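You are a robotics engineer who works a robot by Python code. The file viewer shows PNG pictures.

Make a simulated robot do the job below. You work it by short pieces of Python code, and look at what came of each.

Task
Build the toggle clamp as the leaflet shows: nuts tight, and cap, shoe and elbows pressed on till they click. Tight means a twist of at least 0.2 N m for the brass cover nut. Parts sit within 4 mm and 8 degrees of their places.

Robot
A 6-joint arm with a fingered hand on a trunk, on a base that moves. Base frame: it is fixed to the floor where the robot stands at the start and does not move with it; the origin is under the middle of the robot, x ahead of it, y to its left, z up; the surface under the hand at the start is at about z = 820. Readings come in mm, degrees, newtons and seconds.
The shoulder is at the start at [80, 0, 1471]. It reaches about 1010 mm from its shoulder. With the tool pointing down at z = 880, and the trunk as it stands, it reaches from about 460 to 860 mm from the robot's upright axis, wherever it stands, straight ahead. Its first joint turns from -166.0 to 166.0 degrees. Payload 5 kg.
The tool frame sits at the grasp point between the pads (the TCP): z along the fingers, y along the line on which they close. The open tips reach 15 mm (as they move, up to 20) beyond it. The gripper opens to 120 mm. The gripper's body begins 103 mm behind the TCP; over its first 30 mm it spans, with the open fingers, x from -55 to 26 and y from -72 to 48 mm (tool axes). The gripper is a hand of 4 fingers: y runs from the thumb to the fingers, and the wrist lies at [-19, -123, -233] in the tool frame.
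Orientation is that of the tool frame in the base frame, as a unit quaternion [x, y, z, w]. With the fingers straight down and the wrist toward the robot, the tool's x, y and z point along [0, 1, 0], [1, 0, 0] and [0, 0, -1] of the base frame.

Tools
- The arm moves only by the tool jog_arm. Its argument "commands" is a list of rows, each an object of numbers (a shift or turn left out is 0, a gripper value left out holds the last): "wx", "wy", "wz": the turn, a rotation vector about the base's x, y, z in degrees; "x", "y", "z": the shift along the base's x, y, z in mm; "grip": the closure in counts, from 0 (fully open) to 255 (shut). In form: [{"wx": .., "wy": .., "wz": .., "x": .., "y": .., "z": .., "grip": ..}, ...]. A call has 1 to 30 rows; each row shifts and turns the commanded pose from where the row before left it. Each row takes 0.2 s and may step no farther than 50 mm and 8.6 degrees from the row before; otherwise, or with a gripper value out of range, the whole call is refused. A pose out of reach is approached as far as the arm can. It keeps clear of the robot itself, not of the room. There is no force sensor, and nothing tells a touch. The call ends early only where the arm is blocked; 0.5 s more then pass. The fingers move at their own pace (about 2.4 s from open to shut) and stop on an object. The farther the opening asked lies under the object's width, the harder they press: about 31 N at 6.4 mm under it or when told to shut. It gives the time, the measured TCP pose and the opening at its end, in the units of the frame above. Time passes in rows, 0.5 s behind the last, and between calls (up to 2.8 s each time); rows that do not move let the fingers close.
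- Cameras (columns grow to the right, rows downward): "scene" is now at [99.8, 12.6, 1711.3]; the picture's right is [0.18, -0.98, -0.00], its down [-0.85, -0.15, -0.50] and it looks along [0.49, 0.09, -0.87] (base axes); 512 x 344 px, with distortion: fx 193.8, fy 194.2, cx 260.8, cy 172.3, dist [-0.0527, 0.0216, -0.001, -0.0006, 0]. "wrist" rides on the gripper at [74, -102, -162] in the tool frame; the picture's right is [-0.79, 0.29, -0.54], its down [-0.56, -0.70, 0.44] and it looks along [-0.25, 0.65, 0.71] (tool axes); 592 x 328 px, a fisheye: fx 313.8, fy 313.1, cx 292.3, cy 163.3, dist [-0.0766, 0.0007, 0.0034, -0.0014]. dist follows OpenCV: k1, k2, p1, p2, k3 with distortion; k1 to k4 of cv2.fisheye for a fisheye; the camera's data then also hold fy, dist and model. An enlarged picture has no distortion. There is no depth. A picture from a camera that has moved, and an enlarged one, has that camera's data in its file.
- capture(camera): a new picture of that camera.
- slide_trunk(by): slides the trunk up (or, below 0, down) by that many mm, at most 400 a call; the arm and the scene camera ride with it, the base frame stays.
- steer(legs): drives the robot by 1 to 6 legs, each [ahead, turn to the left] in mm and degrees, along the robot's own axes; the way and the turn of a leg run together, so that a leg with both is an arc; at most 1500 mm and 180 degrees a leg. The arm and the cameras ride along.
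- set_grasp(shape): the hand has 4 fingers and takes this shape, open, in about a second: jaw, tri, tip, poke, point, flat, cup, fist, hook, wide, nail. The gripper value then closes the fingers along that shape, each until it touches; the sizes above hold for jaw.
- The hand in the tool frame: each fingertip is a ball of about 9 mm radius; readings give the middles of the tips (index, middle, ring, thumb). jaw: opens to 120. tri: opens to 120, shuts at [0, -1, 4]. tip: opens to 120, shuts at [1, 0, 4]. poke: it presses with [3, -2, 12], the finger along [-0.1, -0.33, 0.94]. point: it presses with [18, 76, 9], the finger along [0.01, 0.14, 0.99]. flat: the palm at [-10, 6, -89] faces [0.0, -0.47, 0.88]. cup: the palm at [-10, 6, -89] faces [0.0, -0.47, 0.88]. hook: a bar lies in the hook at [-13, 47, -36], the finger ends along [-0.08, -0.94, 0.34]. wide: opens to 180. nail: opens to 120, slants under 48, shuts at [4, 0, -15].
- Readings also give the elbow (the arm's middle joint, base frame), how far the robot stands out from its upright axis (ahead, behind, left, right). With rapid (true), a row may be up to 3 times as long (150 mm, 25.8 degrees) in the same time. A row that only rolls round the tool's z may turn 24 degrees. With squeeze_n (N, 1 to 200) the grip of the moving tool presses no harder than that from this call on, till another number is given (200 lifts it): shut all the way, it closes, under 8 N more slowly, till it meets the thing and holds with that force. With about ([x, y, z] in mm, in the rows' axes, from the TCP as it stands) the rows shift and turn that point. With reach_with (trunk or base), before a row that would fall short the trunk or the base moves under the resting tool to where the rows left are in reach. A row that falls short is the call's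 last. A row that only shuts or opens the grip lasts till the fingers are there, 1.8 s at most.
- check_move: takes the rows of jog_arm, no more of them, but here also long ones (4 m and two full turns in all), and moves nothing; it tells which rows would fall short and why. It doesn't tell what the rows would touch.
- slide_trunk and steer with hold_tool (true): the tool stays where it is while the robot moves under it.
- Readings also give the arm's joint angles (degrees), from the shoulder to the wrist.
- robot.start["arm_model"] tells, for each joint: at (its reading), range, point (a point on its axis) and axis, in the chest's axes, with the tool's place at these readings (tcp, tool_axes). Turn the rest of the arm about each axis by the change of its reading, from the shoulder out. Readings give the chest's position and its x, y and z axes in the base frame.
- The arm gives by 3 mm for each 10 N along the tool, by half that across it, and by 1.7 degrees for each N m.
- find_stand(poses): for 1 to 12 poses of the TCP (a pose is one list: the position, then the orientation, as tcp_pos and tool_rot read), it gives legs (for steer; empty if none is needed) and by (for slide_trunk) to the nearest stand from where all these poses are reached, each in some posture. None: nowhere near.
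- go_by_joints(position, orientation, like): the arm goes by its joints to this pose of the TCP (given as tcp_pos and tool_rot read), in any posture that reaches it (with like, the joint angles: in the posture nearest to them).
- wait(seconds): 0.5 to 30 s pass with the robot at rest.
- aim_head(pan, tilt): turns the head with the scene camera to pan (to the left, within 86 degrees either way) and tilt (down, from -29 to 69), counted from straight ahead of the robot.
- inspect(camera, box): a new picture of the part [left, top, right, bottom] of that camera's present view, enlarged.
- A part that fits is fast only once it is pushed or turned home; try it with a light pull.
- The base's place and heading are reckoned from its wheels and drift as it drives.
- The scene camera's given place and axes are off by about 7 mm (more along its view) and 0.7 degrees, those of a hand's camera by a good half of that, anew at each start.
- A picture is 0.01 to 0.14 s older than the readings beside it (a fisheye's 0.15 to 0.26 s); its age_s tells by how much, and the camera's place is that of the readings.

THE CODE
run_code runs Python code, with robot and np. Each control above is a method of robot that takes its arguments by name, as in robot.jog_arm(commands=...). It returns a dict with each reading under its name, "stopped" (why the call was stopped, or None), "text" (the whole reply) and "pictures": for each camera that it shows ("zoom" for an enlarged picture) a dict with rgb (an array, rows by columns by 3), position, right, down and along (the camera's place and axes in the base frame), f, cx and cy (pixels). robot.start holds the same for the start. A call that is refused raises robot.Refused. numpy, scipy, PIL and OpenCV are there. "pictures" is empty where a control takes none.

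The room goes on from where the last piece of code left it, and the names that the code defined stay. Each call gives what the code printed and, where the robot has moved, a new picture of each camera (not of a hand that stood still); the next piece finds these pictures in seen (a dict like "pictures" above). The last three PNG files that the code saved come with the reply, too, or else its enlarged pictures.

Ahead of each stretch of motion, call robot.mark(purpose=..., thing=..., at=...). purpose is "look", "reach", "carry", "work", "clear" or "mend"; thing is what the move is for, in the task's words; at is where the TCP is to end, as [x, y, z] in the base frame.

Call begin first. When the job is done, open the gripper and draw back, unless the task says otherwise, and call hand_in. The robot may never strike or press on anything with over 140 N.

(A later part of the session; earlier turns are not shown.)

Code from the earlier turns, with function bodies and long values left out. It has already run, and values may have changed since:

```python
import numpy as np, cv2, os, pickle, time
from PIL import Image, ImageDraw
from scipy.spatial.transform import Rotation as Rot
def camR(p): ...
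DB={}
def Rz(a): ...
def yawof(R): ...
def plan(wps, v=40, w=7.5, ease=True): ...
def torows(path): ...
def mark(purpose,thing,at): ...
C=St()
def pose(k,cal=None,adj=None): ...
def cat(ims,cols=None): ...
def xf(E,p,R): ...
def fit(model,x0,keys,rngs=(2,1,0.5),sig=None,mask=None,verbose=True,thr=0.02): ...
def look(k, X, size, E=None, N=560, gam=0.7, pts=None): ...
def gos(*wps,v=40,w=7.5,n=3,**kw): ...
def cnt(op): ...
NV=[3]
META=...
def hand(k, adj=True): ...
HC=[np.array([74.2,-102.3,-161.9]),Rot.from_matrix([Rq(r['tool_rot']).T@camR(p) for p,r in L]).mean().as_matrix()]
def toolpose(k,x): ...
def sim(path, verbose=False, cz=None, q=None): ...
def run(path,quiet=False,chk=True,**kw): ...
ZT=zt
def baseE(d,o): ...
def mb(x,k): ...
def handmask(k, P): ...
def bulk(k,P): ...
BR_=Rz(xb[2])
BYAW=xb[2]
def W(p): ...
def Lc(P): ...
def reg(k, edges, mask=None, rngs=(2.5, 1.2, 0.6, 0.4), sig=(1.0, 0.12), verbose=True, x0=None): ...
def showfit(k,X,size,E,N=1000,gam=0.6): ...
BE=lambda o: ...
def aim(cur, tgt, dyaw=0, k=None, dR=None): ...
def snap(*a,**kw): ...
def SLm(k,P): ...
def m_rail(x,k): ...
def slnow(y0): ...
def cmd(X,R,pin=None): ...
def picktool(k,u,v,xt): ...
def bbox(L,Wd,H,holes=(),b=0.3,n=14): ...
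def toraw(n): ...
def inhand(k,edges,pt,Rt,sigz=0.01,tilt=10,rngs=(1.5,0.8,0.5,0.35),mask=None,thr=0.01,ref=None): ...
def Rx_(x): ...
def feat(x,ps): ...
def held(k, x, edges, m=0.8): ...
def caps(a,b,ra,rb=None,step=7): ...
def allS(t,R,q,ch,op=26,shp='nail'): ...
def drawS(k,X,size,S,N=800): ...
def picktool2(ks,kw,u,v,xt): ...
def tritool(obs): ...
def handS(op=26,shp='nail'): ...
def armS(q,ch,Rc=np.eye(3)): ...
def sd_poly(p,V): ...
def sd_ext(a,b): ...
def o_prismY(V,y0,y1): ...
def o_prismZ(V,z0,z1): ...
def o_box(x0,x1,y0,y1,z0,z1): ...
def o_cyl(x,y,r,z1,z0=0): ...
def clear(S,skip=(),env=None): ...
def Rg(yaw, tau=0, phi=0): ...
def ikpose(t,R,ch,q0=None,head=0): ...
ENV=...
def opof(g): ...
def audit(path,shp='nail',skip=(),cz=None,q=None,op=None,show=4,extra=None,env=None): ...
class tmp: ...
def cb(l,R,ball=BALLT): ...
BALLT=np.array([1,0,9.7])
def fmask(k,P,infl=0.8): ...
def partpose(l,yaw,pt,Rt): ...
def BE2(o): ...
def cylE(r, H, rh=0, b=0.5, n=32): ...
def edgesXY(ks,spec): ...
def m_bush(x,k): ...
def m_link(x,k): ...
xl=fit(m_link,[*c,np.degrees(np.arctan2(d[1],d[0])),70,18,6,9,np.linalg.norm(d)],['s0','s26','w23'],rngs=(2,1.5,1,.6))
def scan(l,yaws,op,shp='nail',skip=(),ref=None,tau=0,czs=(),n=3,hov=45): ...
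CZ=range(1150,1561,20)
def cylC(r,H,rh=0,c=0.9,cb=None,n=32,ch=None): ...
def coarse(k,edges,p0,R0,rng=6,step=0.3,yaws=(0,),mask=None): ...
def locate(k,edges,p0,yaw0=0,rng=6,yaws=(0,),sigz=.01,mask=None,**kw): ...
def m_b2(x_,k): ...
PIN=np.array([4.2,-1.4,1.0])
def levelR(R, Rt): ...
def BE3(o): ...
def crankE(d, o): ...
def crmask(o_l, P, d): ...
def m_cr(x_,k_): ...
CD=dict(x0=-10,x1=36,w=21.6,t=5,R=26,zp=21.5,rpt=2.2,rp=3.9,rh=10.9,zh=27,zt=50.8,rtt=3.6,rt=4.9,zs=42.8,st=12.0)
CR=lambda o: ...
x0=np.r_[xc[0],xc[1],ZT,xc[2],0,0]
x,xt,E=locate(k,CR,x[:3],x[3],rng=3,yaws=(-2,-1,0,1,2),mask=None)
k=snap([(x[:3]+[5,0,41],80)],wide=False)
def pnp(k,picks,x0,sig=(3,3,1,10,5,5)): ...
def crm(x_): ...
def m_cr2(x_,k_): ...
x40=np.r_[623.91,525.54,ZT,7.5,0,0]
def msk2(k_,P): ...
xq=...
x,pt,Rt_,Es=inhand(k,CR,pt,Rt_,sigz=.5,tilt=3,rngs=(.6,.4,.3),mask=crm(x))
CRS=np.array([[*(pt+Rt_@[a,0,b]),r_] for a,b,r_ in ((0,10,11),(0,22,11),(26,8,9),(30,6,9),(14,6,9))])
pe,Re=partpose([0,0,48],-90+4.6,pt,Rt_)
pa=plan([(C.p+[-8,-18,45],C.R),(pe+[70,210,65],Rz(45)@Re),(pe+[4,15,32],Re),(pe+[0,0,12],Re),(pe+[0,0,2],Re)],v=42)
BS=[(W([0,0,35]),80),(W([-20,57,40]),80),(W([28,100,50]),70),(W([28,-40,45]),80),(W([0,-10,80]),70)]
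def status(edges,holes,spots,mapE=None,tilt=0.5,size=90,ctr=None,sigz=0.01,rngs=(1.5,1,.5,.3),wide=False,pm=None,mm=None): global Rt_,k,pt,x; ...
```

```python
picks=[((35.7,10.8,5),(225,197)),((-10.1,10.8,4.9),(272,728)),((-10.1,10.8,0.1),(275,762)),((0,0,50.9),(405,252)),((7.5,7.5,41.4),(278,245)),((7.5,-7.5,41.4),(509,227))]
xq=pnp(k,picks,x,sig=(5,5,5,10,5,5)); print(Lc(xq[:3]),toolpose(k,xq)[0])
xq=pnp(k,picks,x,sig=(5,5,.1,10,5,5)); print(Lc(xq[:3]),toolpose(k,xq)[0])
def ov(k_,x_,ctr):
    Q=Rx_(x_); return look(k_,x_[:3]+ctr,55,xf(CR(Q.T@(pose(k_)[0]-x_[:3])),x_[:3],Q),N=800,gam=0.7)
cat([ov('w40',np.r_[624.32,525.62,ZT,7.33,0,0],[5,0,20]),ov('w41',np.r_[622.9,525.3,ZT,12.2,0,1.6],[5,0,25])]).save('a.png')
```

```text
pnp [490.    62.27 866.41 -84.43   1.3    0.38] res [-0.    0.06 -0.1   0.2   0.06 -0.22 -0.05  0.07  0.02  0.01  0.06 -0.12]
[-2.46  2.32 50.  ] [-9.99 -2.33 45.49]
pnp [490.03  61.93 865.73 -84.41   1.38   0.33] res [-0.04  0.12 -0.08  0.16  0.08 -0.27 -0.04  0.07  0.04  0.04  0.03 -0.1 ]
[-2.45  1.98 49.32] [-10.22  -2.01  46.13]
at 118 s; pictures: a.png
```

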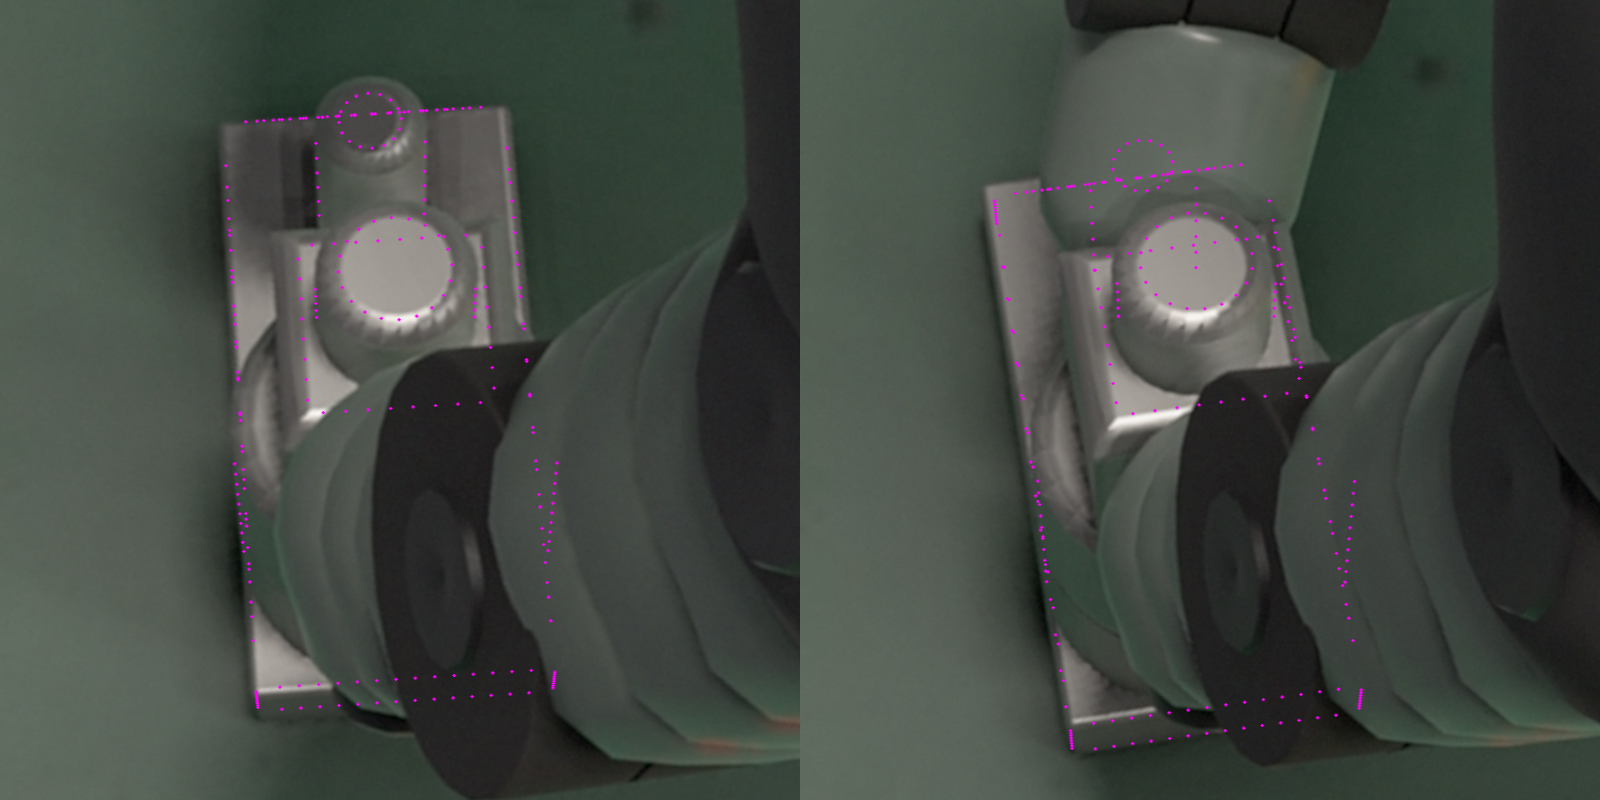

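```python
CD.update(w=22.0,x0=-10.2,x1=35.8,t=5.3)
x=xq.copy(); pt,Rt_=toolpose(k,x)
Q=Rot.from_rotvec(np.radians([-1.1,0,0])).as_matrix()
gos(aim([-2.4,2.0,49.4],[0.3,-0.1,46.3],dR=Q),v=3)
status(CR,[(0,0,0),(26,0,5)],BS,BE3,tilt=2,size=70,ctr=[0,-5,68],sigz=0.3,rngs=(.8,.5,.3),pm=crm)
```

```text
t 118.9 tcp [488.5, 57.3, 910.0] yaw -86.6 dev [-2.4 -1.6  0.2] [ 0.07 -0.34  0.48] open 9.9 elb [95.3, 9.7, 1041.7] q [ -32   -3  112  -46 -106  110] stop None
view w44
x [494.65  58.28 863.59 -84.48   1.    -0.05] sd [0.04 0.14 0.27 0.13 0.14 0.07]
  w44 119/254 med 0.03
  tool [-9.81 -2.49 46.22] local [ 1.99 -1.89 47.18] yaw -87.29 tilt [ 1.   -0.05]
x [-1.26  1.65 -0.4   0.05  0.05 -0.11] sd [0.25 0.25 0.18 0.06 0.06 0.03]
  w44 145/304 med 0.04
hand local [-6.96 -0.52 93.41] map-cmd [-5.21  0.34  0.05]
x [492.96  60.14 863.11 -84.54   1.05   0.02] sd [0.06 0.14 0.27 0.19 0.14 0.09]
  w44 80/254 med 0.03
  tool [-9.83 -2.49 46.19] local [ 0.39  0.05 46.7 ] yaw -87.35 tilt [1.05 0.02]
[[  0.39   0.05  46.7 ]
 [  1.59 -26.01  51.23]]
at 119 s; pictures: scene, wrist, a.png
```

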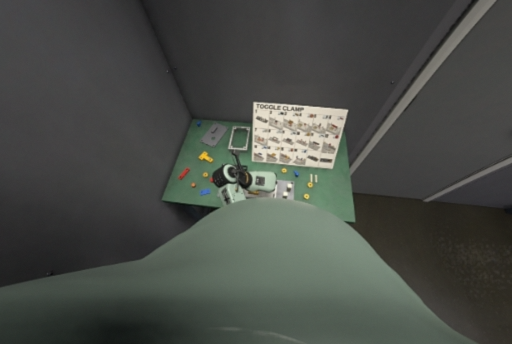

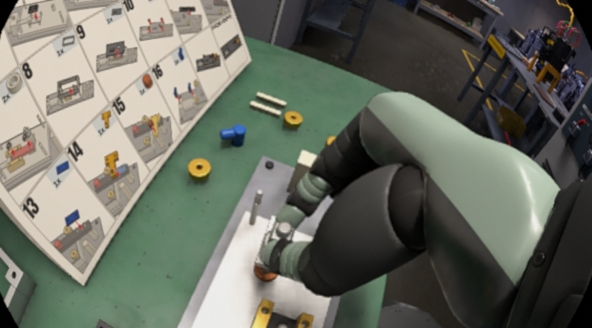

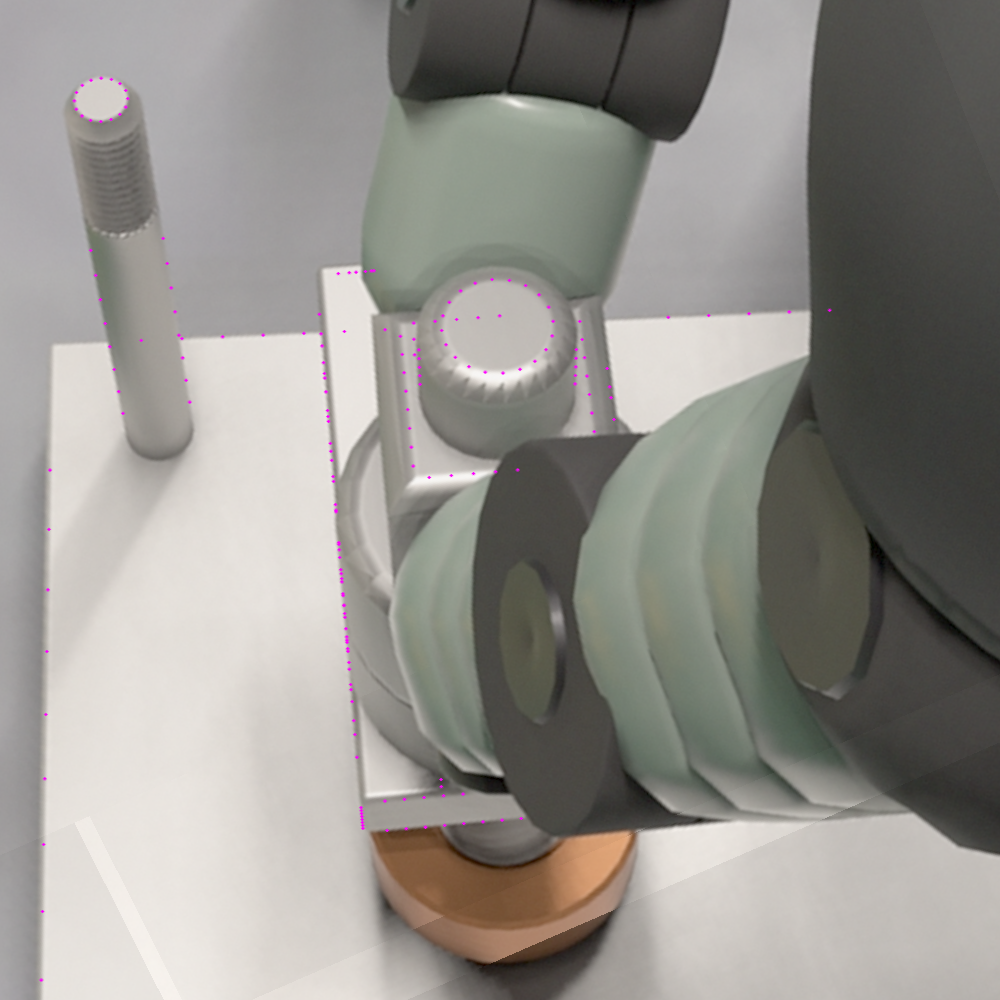

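```python
p,R=aim(Lc(x[:3]),[0.1,0.1,28.3],0)
gos((p+[0,0,11],R),v=3,n=0)
gos((p,R),v=4)
status(CR,[(0,0,0),(26,0,5)],BS,BE3,tilt=3,size=80,ctr=[0,-5,50],sigz=0.5,rngs=(1.5,.8,.5,.3),pm=crm)
```

```text
t 120.0 tcp [487.9, 57.8, 903.5] yaw -86.6 dev [-2.7 -1.1  1.1] [ 0.07 -0.34  0.48] open 9.9 elb [95.5, 6.2, 1040.4] q [ -32   -3  111  -46 -105  111] stop None
t 121.5 tcp [487.6, 57.3, 891.3] yaw -86.6 dev [-3.  -1.6 -0.1] [ 0.07 -0.34  0.48] open 9.9 elb [91.6, 7.8, 1041.9] q [ -32   -4  109  -46 -104  113] stop None
view w45
x [494.31  58.41 844.17 -87.28   1.08  -0.17] sd [0.06 0.2  0.44 0.16 0.17 0.09]
  w45 87/254 med 0.04
  tool [-10.17  -3.04  45.92] local [ 1.66 -1.74 27.76] yaw -90.09 tilt [ 1.08 -0.17]
x [-1.45  1.57  0.26  0.05  0.03 -0.03] sd [0.24 0.22 0.17 0.06 0.07 0.03]
  w45 145/304 med 0.04
hand local [-6.8  -1.05 74.54] map-cmd [-4.72 -0.21 -0.42]
x [492.68  60.22 844.44 -87.31   1.11  -0.12] sd [0.07 0.2  0.44 0.22 0.17 0.1 ]
  w45 81/254 med 0.04
  tool [-10.15  -3.09  45.82] local [ 0.12  0.14 28.03] yaw -90.13 tilt [ 1.11 -0.12]
[[  0.12   0.14  28.03]
 [  0.05 -25.95  32.53]]
at 122 s; pictures: scene, wrist, a.png
```

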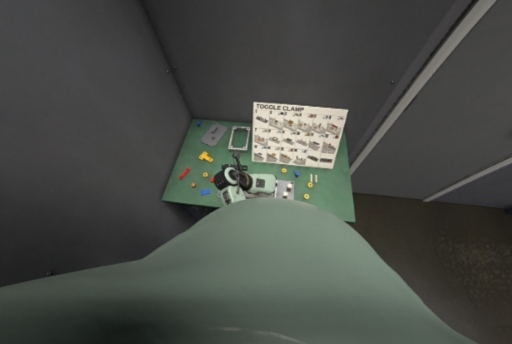

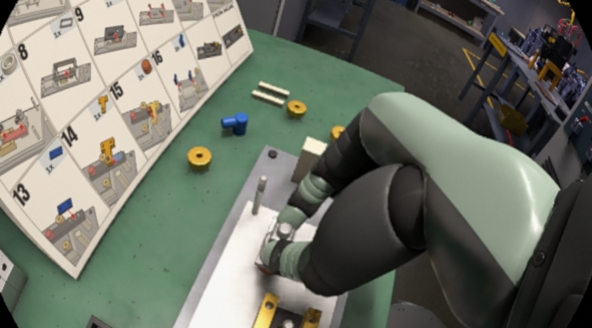

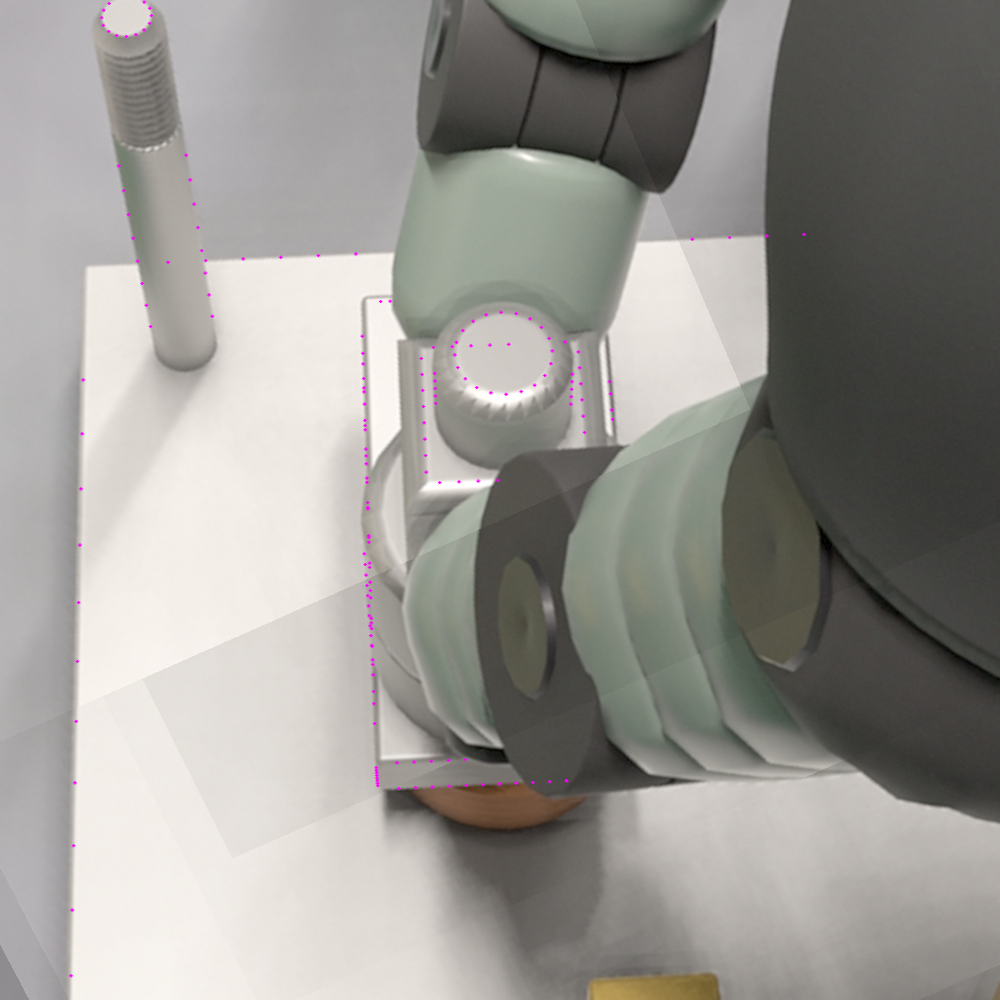

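```python
REGK=['w10','w11','w12','w13','w14','w15','w16','w17','w20','w21','w22','w23','w28','w29','w30','w31','w37','w38','w39','w43','w44','w45']
def fitoff(keys,pr=True):
    A=[];y=[];A2=[];y2=[]
    for k_ in keys:
        t,R=hand(k_); m=META[k_]; A.append(np.c_[np.eye(3),m['R']]); y.append(t-m['p'])
        y2.append(t-np.array(DB[k_][0]['position'])+camR(DB[k_][0])@HC[1].T@HC[0])
    A=np.vstack(A); reg_=np.c_[np.zeros((3,3)),np.eye(3)*0.25]
    s=np.linalg.lstsq(np.vstack([A,reg_]),np.r_[np.concatenate(y),0,0,0],rcond=None)[0]; s2=np.linalg.lstsq(np.vstack([A,reg_]),np.r_[np.concatenate(y2),0,0,0],rcond=None)[0]
    if pr:
        for k_,a,b in zip(keys,np.array(y),(A@s).reshape(-1,3)): print(k_,'%.0f'%yawof(META[k_]['R']),a,a-b,np.degrees(Rot.from_matrix(hand(k_)[1]@META[k_]['R'].T).as_rotvec()))
    print('vs commanded',s,'vs readings',s2); return s
SO=fitoff(REGK)
```

```text
w10 3 [-1.45  0.    0.95] [ 0.3  -0.09  0.36] [ 0.34 -0.13 -0.02]
w11 1 [-1.17  0.01  1.15] [ 0.58 -0.07  0.56] [0.39 0.02 0.46]
w12 1 [-1.02  0.47  1.08] [0.72 0.39 0.49] [0.39 0.05 0.58]
w13 1 [-2.4   0.1   1.07] [-0.65  0.02  0.48] [ 0.36 -0.04  0.55]
w14 1 [-1.1   0.86  1.32] [0.65 0.78 0.74] [0.42 0.04 0.54]
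w15 -4 [-1.02  0.48  1.68] [0.73 0.42 1.1 ] [ 0.5  -0.07  0.25]
w16 -4 [-1.69  0.48  1.13] [0.07 0.42 0.54] [ 0.53 -0.14  0.3 ]
w17 -5 [-1.76 -0.38  1.13] [-0.01 -0.43  0.54] [ 0.36 -0.06  0.15]
w20 -0 [-1.91 -0.17  0.23] [-0.16 -0.25 -0.36] [ 0.42 -0.01  0.27]
w21 -1 [-1.45  0.19  0.9 ] [0.3  0.11 0.31] [ 0.42 -0.06  0.56]
w22 -1 [-1.45  0.13  0.6 ] [0.3  0.33 0.03] [-0.02 -0.09  0.14]
w23 -1 [-1.88 -0.66  0.25] [-0.13 -0.47 -0.33] [-0.02 -0.18  0.1 ]
w28 -87 [-5.11 -0.78 -0.72] [ 0.54 -0.47 -0.13] [-0.1  -0.17  0.33]
w29 -87 [-5.9  -0.59 -0.44] [-0.24 -0.32  0.16] [-0.21 -0.06  0.29]
w30 -87 [-5.27 -0.15 -0.26] [0.38 0.13 0.33] [-0.22  0.01  0.26]
w31 -87 [-5.77 -0.27 -0.37] [-0.11  0.01  0.22] [-0.17 -0.04  0.3 ]
w37 65 [-2.16 -0.72 -1.9 ] [-0.7  -0.78 -2.46] [-0.03  0.3   0.12]
w38 65 [-2.26 -0.4  -0.35] [-0.8  -0.46 -0.91] [-0.12  0.33  0.08]
w39 65 [-1.28 -0.3   0.11] [ 0.18 -0.36 -0.45] [-0.17  0.27  0.09]
w43 -87 [-4.93  0.9  -0.36] [-0.62  0.99 -0.51] [-0.14 -0.21  0.33]
w44 -87 [-5.21  0.34  0.05] [-0.9   0.32 -0.11] [ 0.13 -0.27  0.36]
w45 -87 [-4.72 -0.21 -0.42] [-0.42 -0.23 -0.59] [ 0.15 -0.27  0.4 ]
vs commanded [-2.04  0.18 -5.57 -0.1   0.3  -6.15] vs readings [ 0.77  1.31 -3.26 -0.88 -0.3  -3.39]
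at 122 s; pictures: none, as the robot has not moved
```

```python
lib=r'''
def offR(R): return SO[:3]+R@SO[3:]
def tocmd(X,R,ref): return np.asarray(X,float)-R@ref-offR(R)
def cmd(X,R,pin=None): return tocmd(X,R,PIN if pin is None else pin)
def cb(l,R,ball=None): return tocmd(W(l),R,BALLT if ball is None else ball)
def partpose(l,yaw,pt,Rt):
    R=Rz(BYAW+yaw)@Rt.T; return tocmd(W(l),R,pt),R
def aim(cur,tgt,dyaw=0,k=None,dR=None):
    k=k or 'w%d'%NV[0]; t,R=hand(k); Q=Rz(dyaw) if dR is None else dR
    t2=W(tgt)+Q@(t-W(cur)); return C.p+(t2-t)-(Q@C.R-C.R)@SO[3:],Q@C.R
def goto_ref(X,ref,k=None,R2=None):
    # commanded pose that brings the tool point ref to X as view k has it
    k=k or 'w%d'%NV[0]; t,R=hand(k); R2=C.R if R2 is None else R2; Q=R2@C.R.T
    return C.p+(np.asarray(X)-Q@R@ref-t)-(R2-C.R)@SO[3:],R2
def arc(ref,ang,w=8,dz=0,g=None,ease=True):
    # turn about the vertical through the tool point ref (visual tool frame)
    c=C.p+C.R@(np.asarray(ref,float)+SO[3:]); n=max(1,int(np.ceil(abs(ang)/w)))
    wt=np.r_[0.5,np.ones(n-1),0.5] if ease and n>2 else np.ones(n); u=np.cumsum(wt)/wt.sum()
    return [(c+Rz(ang*a)@(C.p-c)+[0,0,dz*a],Rz(ang*a)@C.R,C.g if g is None else g) for a in u]
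def audit(path,shp='nail',skip=(),cz=None,q=None,op=None,show=4,extra=None,env=None):
    o=sim(path,True,cz,q); ch=np.array(C.r['chest position'],float); Rc=np.array(C.r['chest axes']).T
    if cz is not None: ch[2]=cz
    worst={}
    for i,((p,R,g),qq) in enumerate(zip(path,o)):
        t=p+offR(R); S=allS(t,R,None,None,op if op is not None else max(opof(g),0),shp); S.update(armS(qq[:6],ch+SO[:3],Rc))
        if extra is not None: S['part']=np.c_[extra[:,:3]@R.T+t,extra[:,3]]
        for d,a,b in clear(S,skip,env):
            if b not in worst or d<worst[b][0]: worst[b]=(d,a,b,i)
    print('rows',len(path),sorted(worst.values())[:show]); return o[-1,:6]
'''
open('lib19.py','w').write(lib); exec(lib)
ENV.pop('crank',None)
t,R=hand(k); axis=R.T@(W([0,0,65])-t); print(axis)
pa=[(C.p.copy(),C.R.copy(),cnt(36))]*2
with tmp(C.p,C.R,cnt(36)): pb=arc(axis,86,w=8.3)
audit(pb,'tip',skip=('pivot',))
mark('reach','crank',pb[-1][0])
run(pa); run(pb+[pb[-1]]*2)
k=snap([(W([0,0,55]),80),(W([-26,57,40]),90),(W([28,100,50]),70),(W([-52,100,50]),70)],wide=False)
E=reg(k,BE3); t,R=hand(k); print('ball mid',Lc(t+R@BALLT),'axis in tool',R.T@(W([0,0,65])-t))
x0=np.r_[W([0,0,28]),BYAW-90,0,0]
x,xt,Es=locate(k,CR,x0[:3],x0[3],rng=1,yaws=(-4,-2,0,2,4),mask=crm(x0))
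Image.fromarray(showfit(k,W([0,0,55]),100,E+Es)).save('a.png')
```

```text
[ 2.96 -1.4  11.29]
margins [132.9  48.1  25.  118.9  13.6  62.3] err 0.01 max step [ 5.2  3.   3.  10.3  6.8 14.4]
rows 12 [(5.4, 'index', 'sFR', 5), (13.6, 'thumb', 'rail2', 0), (18.2, 'ring', 'sNR', 1), (21.6, 'thumb', 'pin', 2)]
t 123.3 tcp [487.6, 57.3, 891.2] yaw -86.6 dev [-3.  -1.6 -0.2] [ 0.07 -0.34  0.48] open 33.9 elb [91.6, 7.8, 1041.9] q [ -32   -4  109  -46 -104  113] stop None
Traceback (most recent call last):
  File "code98", line 39, in <module>
    run(pa); run(pb+[pb[-1]]*2)
             ~~~^^^^^^^^^^^^^^^
RuntimeError: would fall short: row 6, 7, 8, 9, 10, 11, 12 (row 6: the arm would meet the robot's body; short by 1.0 mm and 6.0 degrees; another posture of the arm reaches the last pose; with reach_with the robot looks for a place from which the rows are in reach)
fingertips at the last pose, as now bent (base frame): [[520.0, 56.0, 888.0], [485.0, 24.0, 940.0], [482.0, 0.0, 941.0], [465.0, 56.0, 887.0]]
at 123 s; pictures: scene, wrist
```

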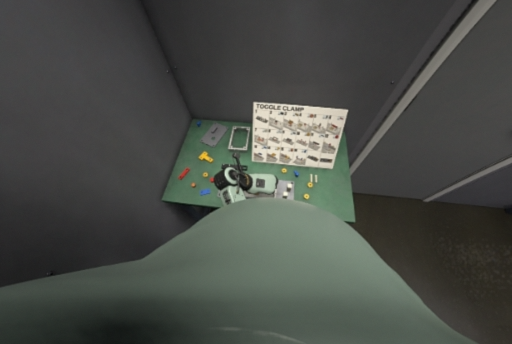

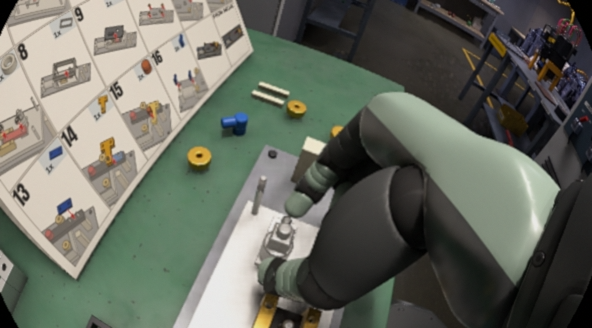

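```python
print(np.round(sim(pb)[:,:6]))
def chk2(path):
    tx=robot.check_move(commands=torows(path))['text']; return tx.split('\n')[0][:150]
for tau,y1 in ((12,-4),(8,-4),(4,-4),(0,35),(0,45)):
    R1=Rg(BYAW+y1,tau); p1=cb([0,0,65],R1,BALLT+[1.5,-1.4,0])
    pa=plan([(p1,R1)],w=9,ease=False)
    with tmp(p1,R1): pb=arc(BALLT+[1.5,-1.4,0],-90,w=10,ease=False)
    o=sim(pa+pb); print(tau,y1,'err %.1f'%o[:,6].max(),'q2min %.1f'%o[:,1].min(),'q6min %.1f'%o[:,4].min(),chk2(pa+pb))
```

```text
[[ -31.   -5.  110.  -45. -101.  110.]
 [ -30.   -8.  113.  -44.  -95.  103.]
 [ -28.  -10.  116.  -41.  -89.   97.]
 [ -25.  -13.  118.  -38.  -82.   89.]
 [ -21.  -15.  120.  -33.  -75.   80.]
 [ -17.  -17.  121.  -27.  -69.   69.]
 [ -12.  -18.  122.  -19.  -64.   57.]
 [  -7.  -18.  122.   -9.  -61.   43.]
 [  -2.  -17.  122.    1.  -60.   29.]
 [   3.  -16.  121.   11.  -62.   15.]
 [   7.  -14.  119.   20.  -65.    3.]
 [   9.  -13.  118.   23.  -67.   -3.]]
12 -4 err 0.0 q2min -15.2 q6min -112.4 every row is in reach
8 -4 err 0.0 q2min -14.4 q6min -115.0 every row is in reach
4 -4 err 11.4 q2min -13.6 q6min -115.0 would fall short: row 19 (row 19: joint 5 at its end (1 is at the shoulder); short by 1.0 mm and 4.0 degrees; the last pose is in reach with the trunk
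0 35 err 0.0 q2min -16.4 q6min -98.8 would fall short: row 7, 8, 9, 10, 11, 12, 13, 14, 15, 16, 17 (row 7: the arm would meet the robot's body; short by 1.0 mm and 9.0 degrees; another po
0 45 err 0.0 q2min -17.2 q6min -99.0 would fall short: row 7, 8, 9, 10, 11, 12, 13, 14, 15, 16, 17, 18, 19, 20, 21 (row 7: the arm would meet the robot's body; short by 0.0 mm and 11.0 de
at 123 s; pictures: scene, wrist
```

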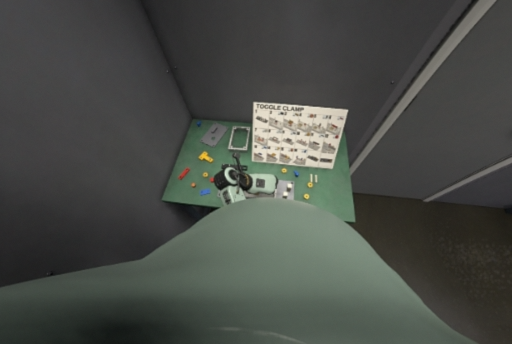

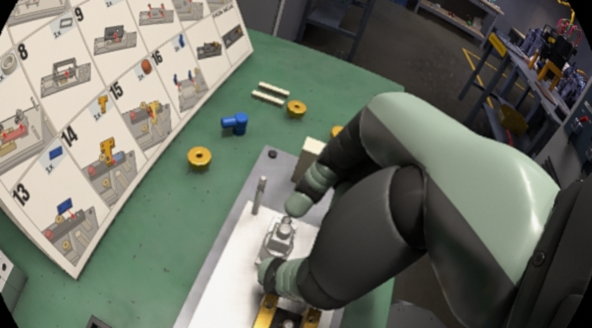

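```python
REF=BALLT+[1.3,-1.4,0]
R1=Rg(BYAW-1,11)
p1,_=goto_ref(W([0,0,65]),REF,'w45',R1)
t0_,R0_=hand('w45'); c0=C.p+C.R@(REF+SO[3:]); c1=p1+R1@(REF+SO[3:])
pa=plan([(p1,R1)],w=8.2); pa=[(c0+(c1-c0)*(i+1)/len(pa)-R@(REF+SO[3:]),R,g) for i,(p,R,g) in enumerate(pa)]
audit(pa,'tip',skip=('pivot',))
run(pa+[pa[-1]]*2)
k=snap([(W([0,0,55]),80),(W([-26,57,40]),90),(W([28,100,50]),70),(W([-52,100,50]),70)],wide=False)
E=reg(k,BE3); t,R=hand(k); print('pinch mid',Lc(t+R@REF))
x0=np.r_[W([0,0,28]),BYAW-90,0,0]
x,xt,Es=locate(k,CR,x0[:3],x0[3],rng=1,yaws=(-4,-2,0,2,4),mask=crm(x0))
Image.fromarray(showfit(k,W([0,0,55]),100,E+Es)).save('a.png')
```

```text
margins [132.9  50.8  25.3 118.8  13.2  62.7] err 0.02 max step [ 4.   2.5  2.6  7.8  5.5 12.4]
rows 13 [(6.1, 'index', 'sFR', 5), (13.3, 'thumb', 'rail2', 1), (19.0, 'ring', 'sNR', 0), (21.2, 'thumb', 'pin', 2)]
t 126.4 tcp [494.6, 56.7, 891.7] yaw 2.4 dev [-1.7 -0.6  1.1] [ 0.2  -0.06  0.54] open 33.9 elb [38.3, -1.2, 1043.8] q [  2 -11 120  12 -72  -1] stop None
view w46
x [ 1.   -0.   -0.3   0.01  0.06 -0.35] sd [0.2  0.25 0.14 0.06 0.05 0.03]
  w46 194/304 med 0.04
pinch mid [ 0.44 -0.05 65.19]
x [492.56  59.64 844.41 -87.33   0.     0.  ] sd [0.06 0.03 0.01 0.21 0.   0.  ]
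  w46 102/254 med 0.07
  local [-0.03 -0.43 28.  ] yaw -90.14 tool [-5.3  -1.88 46.11]
at 126 s; pictures: scene, wrist, a.png
```

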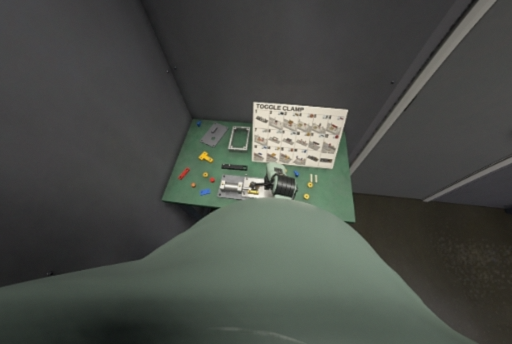

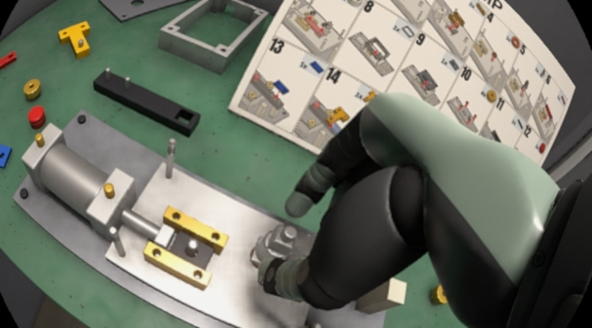

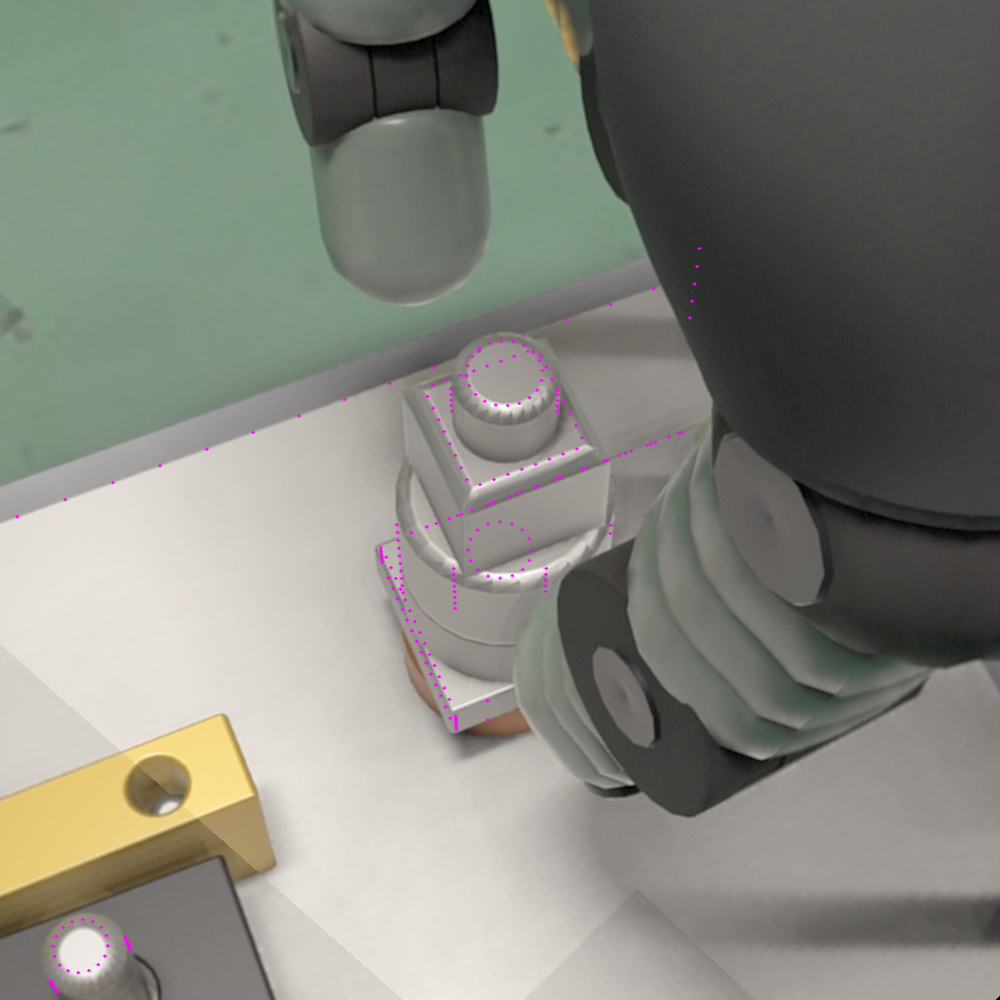

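```python
t,R=hand(k); axis=R.T@(W([0,0,65])-t)
mark('work','crank',arc(axis,-88)[-1][0])
run([(C.p.copy(),C.R.copy(),255)]*3,squeeze_n=5)
pa=arc(axis,-88,w=8); run(pa+[pa[-1]]*2)
def cranknow(y0,yaws=range(-8,9,2)):
    global k,x
    k=snap([(W([0,0,55]),80),(W([-20,57,40]),90),(W([28,100,50]),70),(W([28,-40,45]),80)],wide=False)
    E=reg(k,BE3,verbose=False); t,R=hand(k); print('pinch mid',Lc(t+R@REF))
    x0=np.r_[W([0,0,28]),BYAW+y0,0,0]
    x,xt,Es=locate(k,CR,x0[:3],x0[3],rng=.9,yaws=yaws,mask=crm(x0))
    Image.fromarray(showfit(k,W([-5,0,55]),90,E+Es)).save('a.png')
cranknow(-178)
```

```text
t 128.5 tcp [494.5, 56.7, 891.5] yaw 2.2 dev [-1.8 -0.6  0.9] [ 0.2  -0.05  0.38] open 8.9 elb [38.3, -1.2, 1043.8] q [  2 -11 120  12 -72  -1] stop None
t 131.5 tcp [488.3, 57.2, 890.9] yaw -85.8 dev [-3.6 -1.2  0.3] [-0.17 -0.14  0.43] open 9.0 elb [118.7, 23.0, 1044.6] q [ -28    1  108  -41 -110  103] stop None
view w47
pinch mid [-1.52  0.15 65.8 ]
x [ 492.23   60.05  844.41 -171.44   -0.     -0.  ] sd [0.03 0.06 0.01 0.31 0.   0.  ]
  w47 91/254 med 0.09
  local [-0.35 -0.   28.  ] yaw -174.25 tool [-3.87 -1.35 47.01]
at 132 s; pictures: scene, wrist, a.png
```

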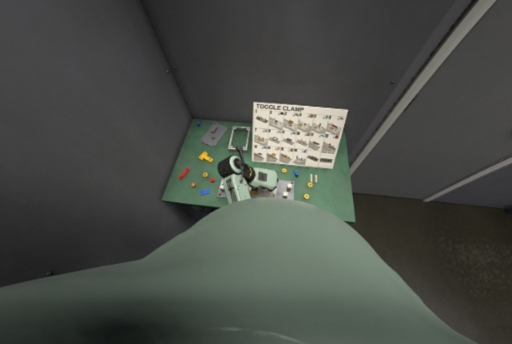

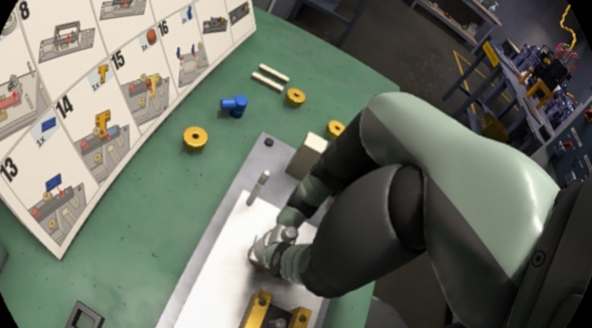

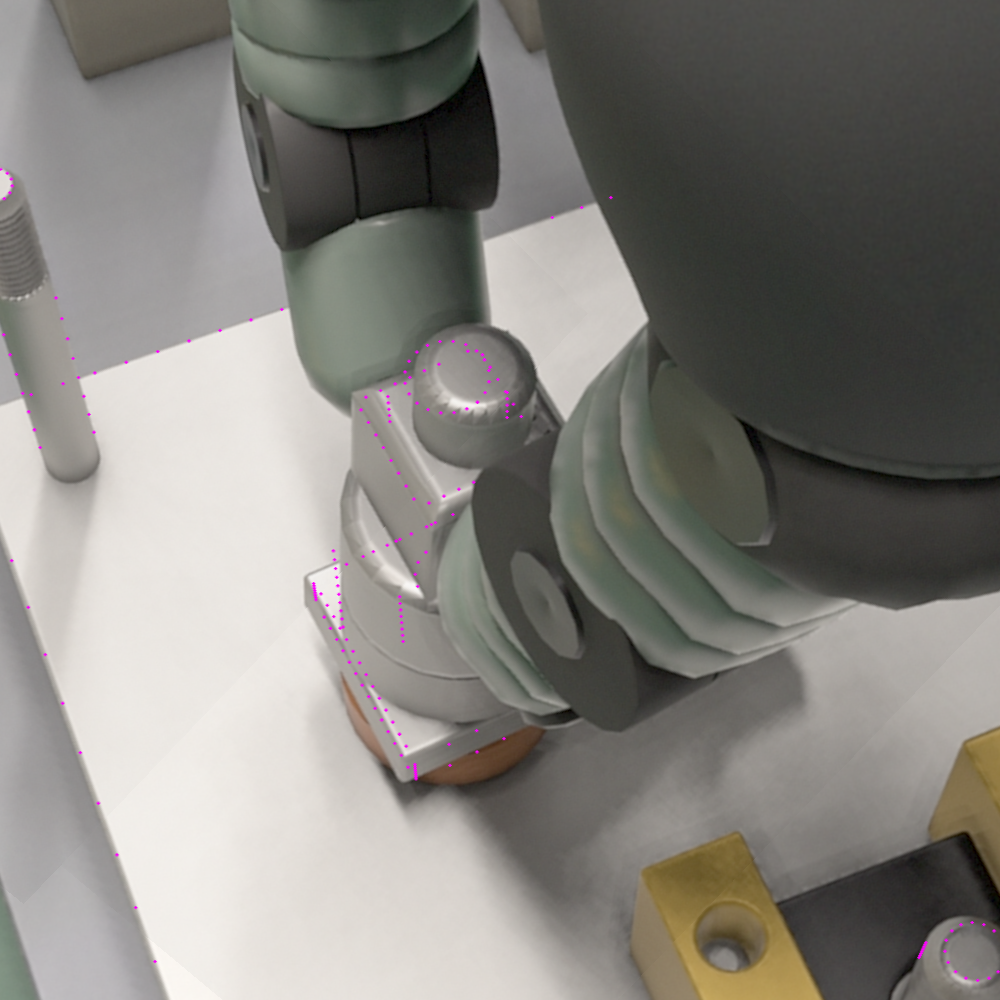

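```python
xq=pnp(k,[((-10.1,11,5.2),(305,575)),((-10.1,-11,5.2),(405,753)),((-10.1,-11,0.1),(407,781)),((0,0,50.9),(478,368)),((-7.5,7.5,41.4),(353,394)),((-7.5,-7.5,41.4),(436,525)),((0.3,-11,5.2),(523,708))][:6],np.r_[W([0,0,28]),BYAW-178,0,0],sig=(.5,.5,.5,10,5,5))
print(Lc(xq[:3]),xq[3]-BYAW)
pt,Rt_=toolpose(k,xq); x,pt,Rt_,Es=inhand(k,CR,pt,Rt_,sigz=.3,tilt=3,rngs=(.6,.4,.3),mask=crm(xq))
Image.fromarray(showfit(k,W([-5,0,55]),70,Es,800)).save('a.png')
```

```text
pnp [ 493.19   59.48  844.05 -171.2    -0.15   -4.4 ] res [ 0.08 -0.09 -0.1   0.45  0.05 -0.19  0.24 -0.13  0.13 -0.14 -0.34  0.15]
[ 0.59 -0.62 27.64] -174.01631312373036
x [ 493.4    59.84  844.09 -171.1     0.08   -4.68] sd [0.06 0.16 0.29 0.29 0.17 0.1 ]
  w47 94/254 med 0.08
  tool [-2.8  -1.06 47.55] local [ 0.82 -0.27 27.68] yaw -173.91 tilt [ 0.08 -4.68]
at 132 s; pictures: a.png
```

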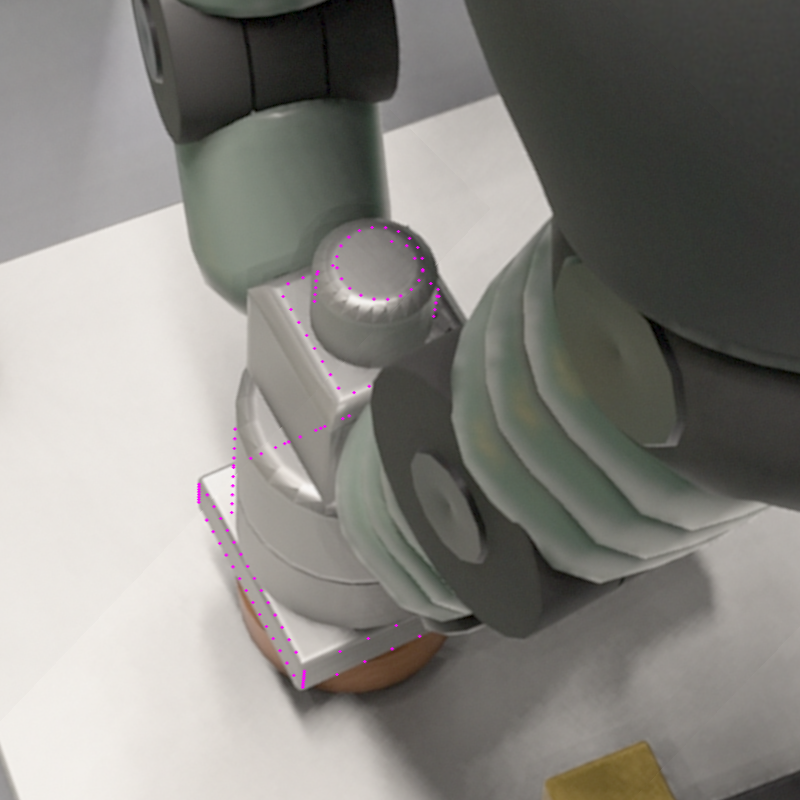

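```python
pa=arc(axis,-6.2,w=3); n=len(pa); pa=[(p+BR_@[2.6*(i+1)/n,0,0],R,g) for i,(p,R,g) in enumerate(pa)]
run(pa+[pa[-1]])
mark('clear','crank',C.p+[0,0,35])
run([(C.p.copy(),C.R.copy(),cnt(30))]*3)
cranknow(-180)
```

```text
t 132.7 tcp [491.9, 57.7, 890.1] yaw -92.1 dev [-2.4 -1.1 -0.5] [ 0.19 -0.14  0.33] open 9.6 elb [132.6, 27.7, 1047.8] q [ -27    3  105  -41 -113  108] stop None
t 134.5 tcp [491.6, 57.2, 889.6] yaw -91.9 dev [-2.7 -1.6 -1. ] [ 0.18 -0.14  0.45] open 29.8 elb [132.6, 27.7, 1047.8] q [ -27    3  105  -41 -113  108] stop None
view w48
pinch mid [ 1.78  0.03 64.85]
x [ 493.12   60.39  844.41 -180.46   -0.     -0.  ] sd [0.03 0.06 0.01 0.23 0.   0.  ]
  w48 110/254 med 0.07
  local [ 0.57  0.29 28.  ] yaw -183.28 tool [-6.   -1.42 45.63]
at 135 s; pictures: scene, wrist, a.png
```

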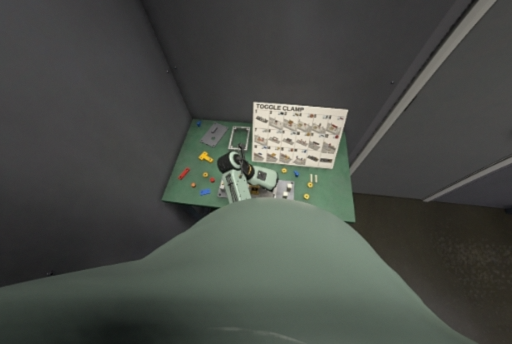

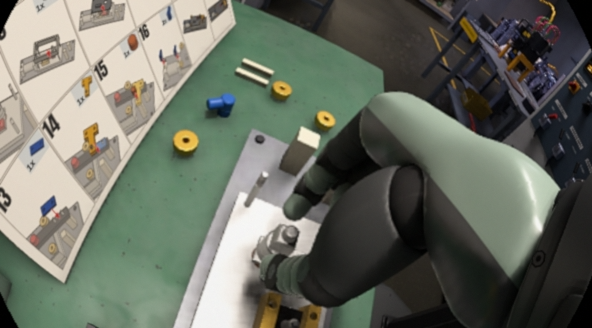

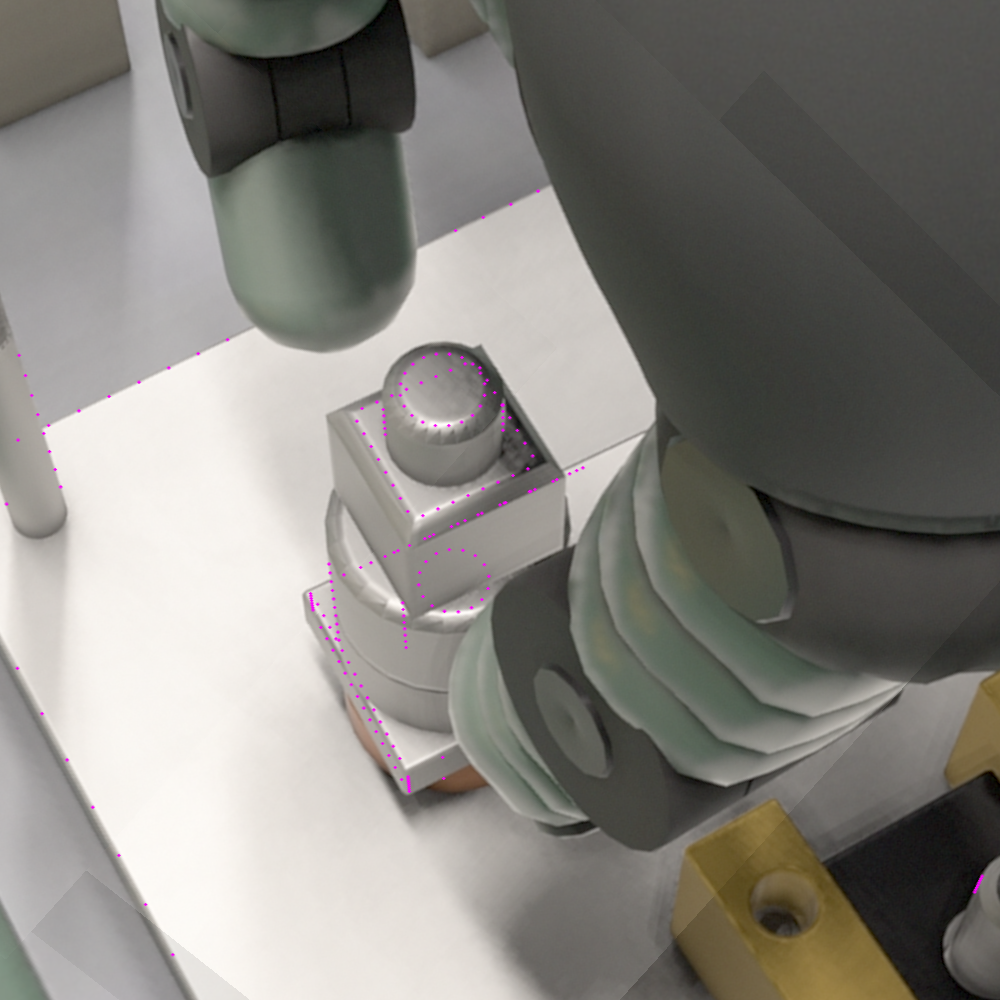

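```python
ENV['crank']=lambda P: np.minimum.reduce([o_cyl(0,0,11,55)(P),o_box(-7.6,7.6,-7.6,7.6,0,71)(P),o_cyl(0,0,5,79)(P),o_box(-36,10,-11,11,0,33)(P),o_cyl(-26,0,4,49.5)(P)])
ENV['nutL']=o_cyl(*Lc([507,383,0])[:2],13,13); ENV['shoe']=o_cyl(*Lc([445,425,0])[:2],11,16); ENV['cap']=o_cyl(*Lc([491,338,0])[:2],11,15)
ENV['T']=o_prismZ([Lc([*p,0])[:2] for p in ((652,432),(610,452),(585,372),(606,364))],0,16)
ll=Lc(xl[:3]); print(ll,xl[3]-BYAW)
for tau in (28,34):
    scan([ll[0],ll[1],9.7],[xl[3]-BYAW],84,'tip',skip=('table',),ref=BALLT,tau=tau,czs=CZ,n=4,hov=40)
    scan([-26,26.5,48],[-90],68,'tip',ref=BALLT,tau=tau,czs=range(1300,1561,10),n=4,hov=25)
    scan([-26,26.5,48],[-90],78,'tip',ref=BALLT,tau=tau,n=4)
```

```text
[ 31.96 429.26   7.92] -23.339644432106425
-23.339644432106425 [(22.6, 'cam', 'lwall'), (26.5, 'ring', 'shoe'), (28.4, 'ring', 'nutL'), (46.5, 'index', 'T')] (1150, 1550)
-90 [(0.7, 'thumb', 'rod'), (2.3, 'thumb', 'rail2'), (2.5, 'thumb', 'rail1'), (3.4, 'thumb', 'pin')] (1370, 1560)
-90 [(0.7, 'thumb', 'rod'), (2.3, 'thumb', 'rail2'), (2.5, 'thumb', 'rail1'), (5.0, 'thumb', 'sNL')] None
-23.339644432106425 [(21.9, 'ring', 'shoe'), (23.6, 'ring', 'nutL'), (40.1, 'thumb', 'lwall'), (46.5, 'index', 'T')] (1150, 1550)
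-90 [(0.8, 'thumb', 'rod'), (2.3, 'thumb', 'rail2'), (2.6, 'thumb', 'rail1'), (3.4, 'thumb', 'pin')] (1330, 1560)
-90 [(0.8, 'thumb', 'rod'), (2.3, 'thumb', 'rail2'), (2.6, 'thumb', 'rail1'), (3.1, 'index', 'sNR')] None
at 135 s; pictures: none, as the robot has not moved
```

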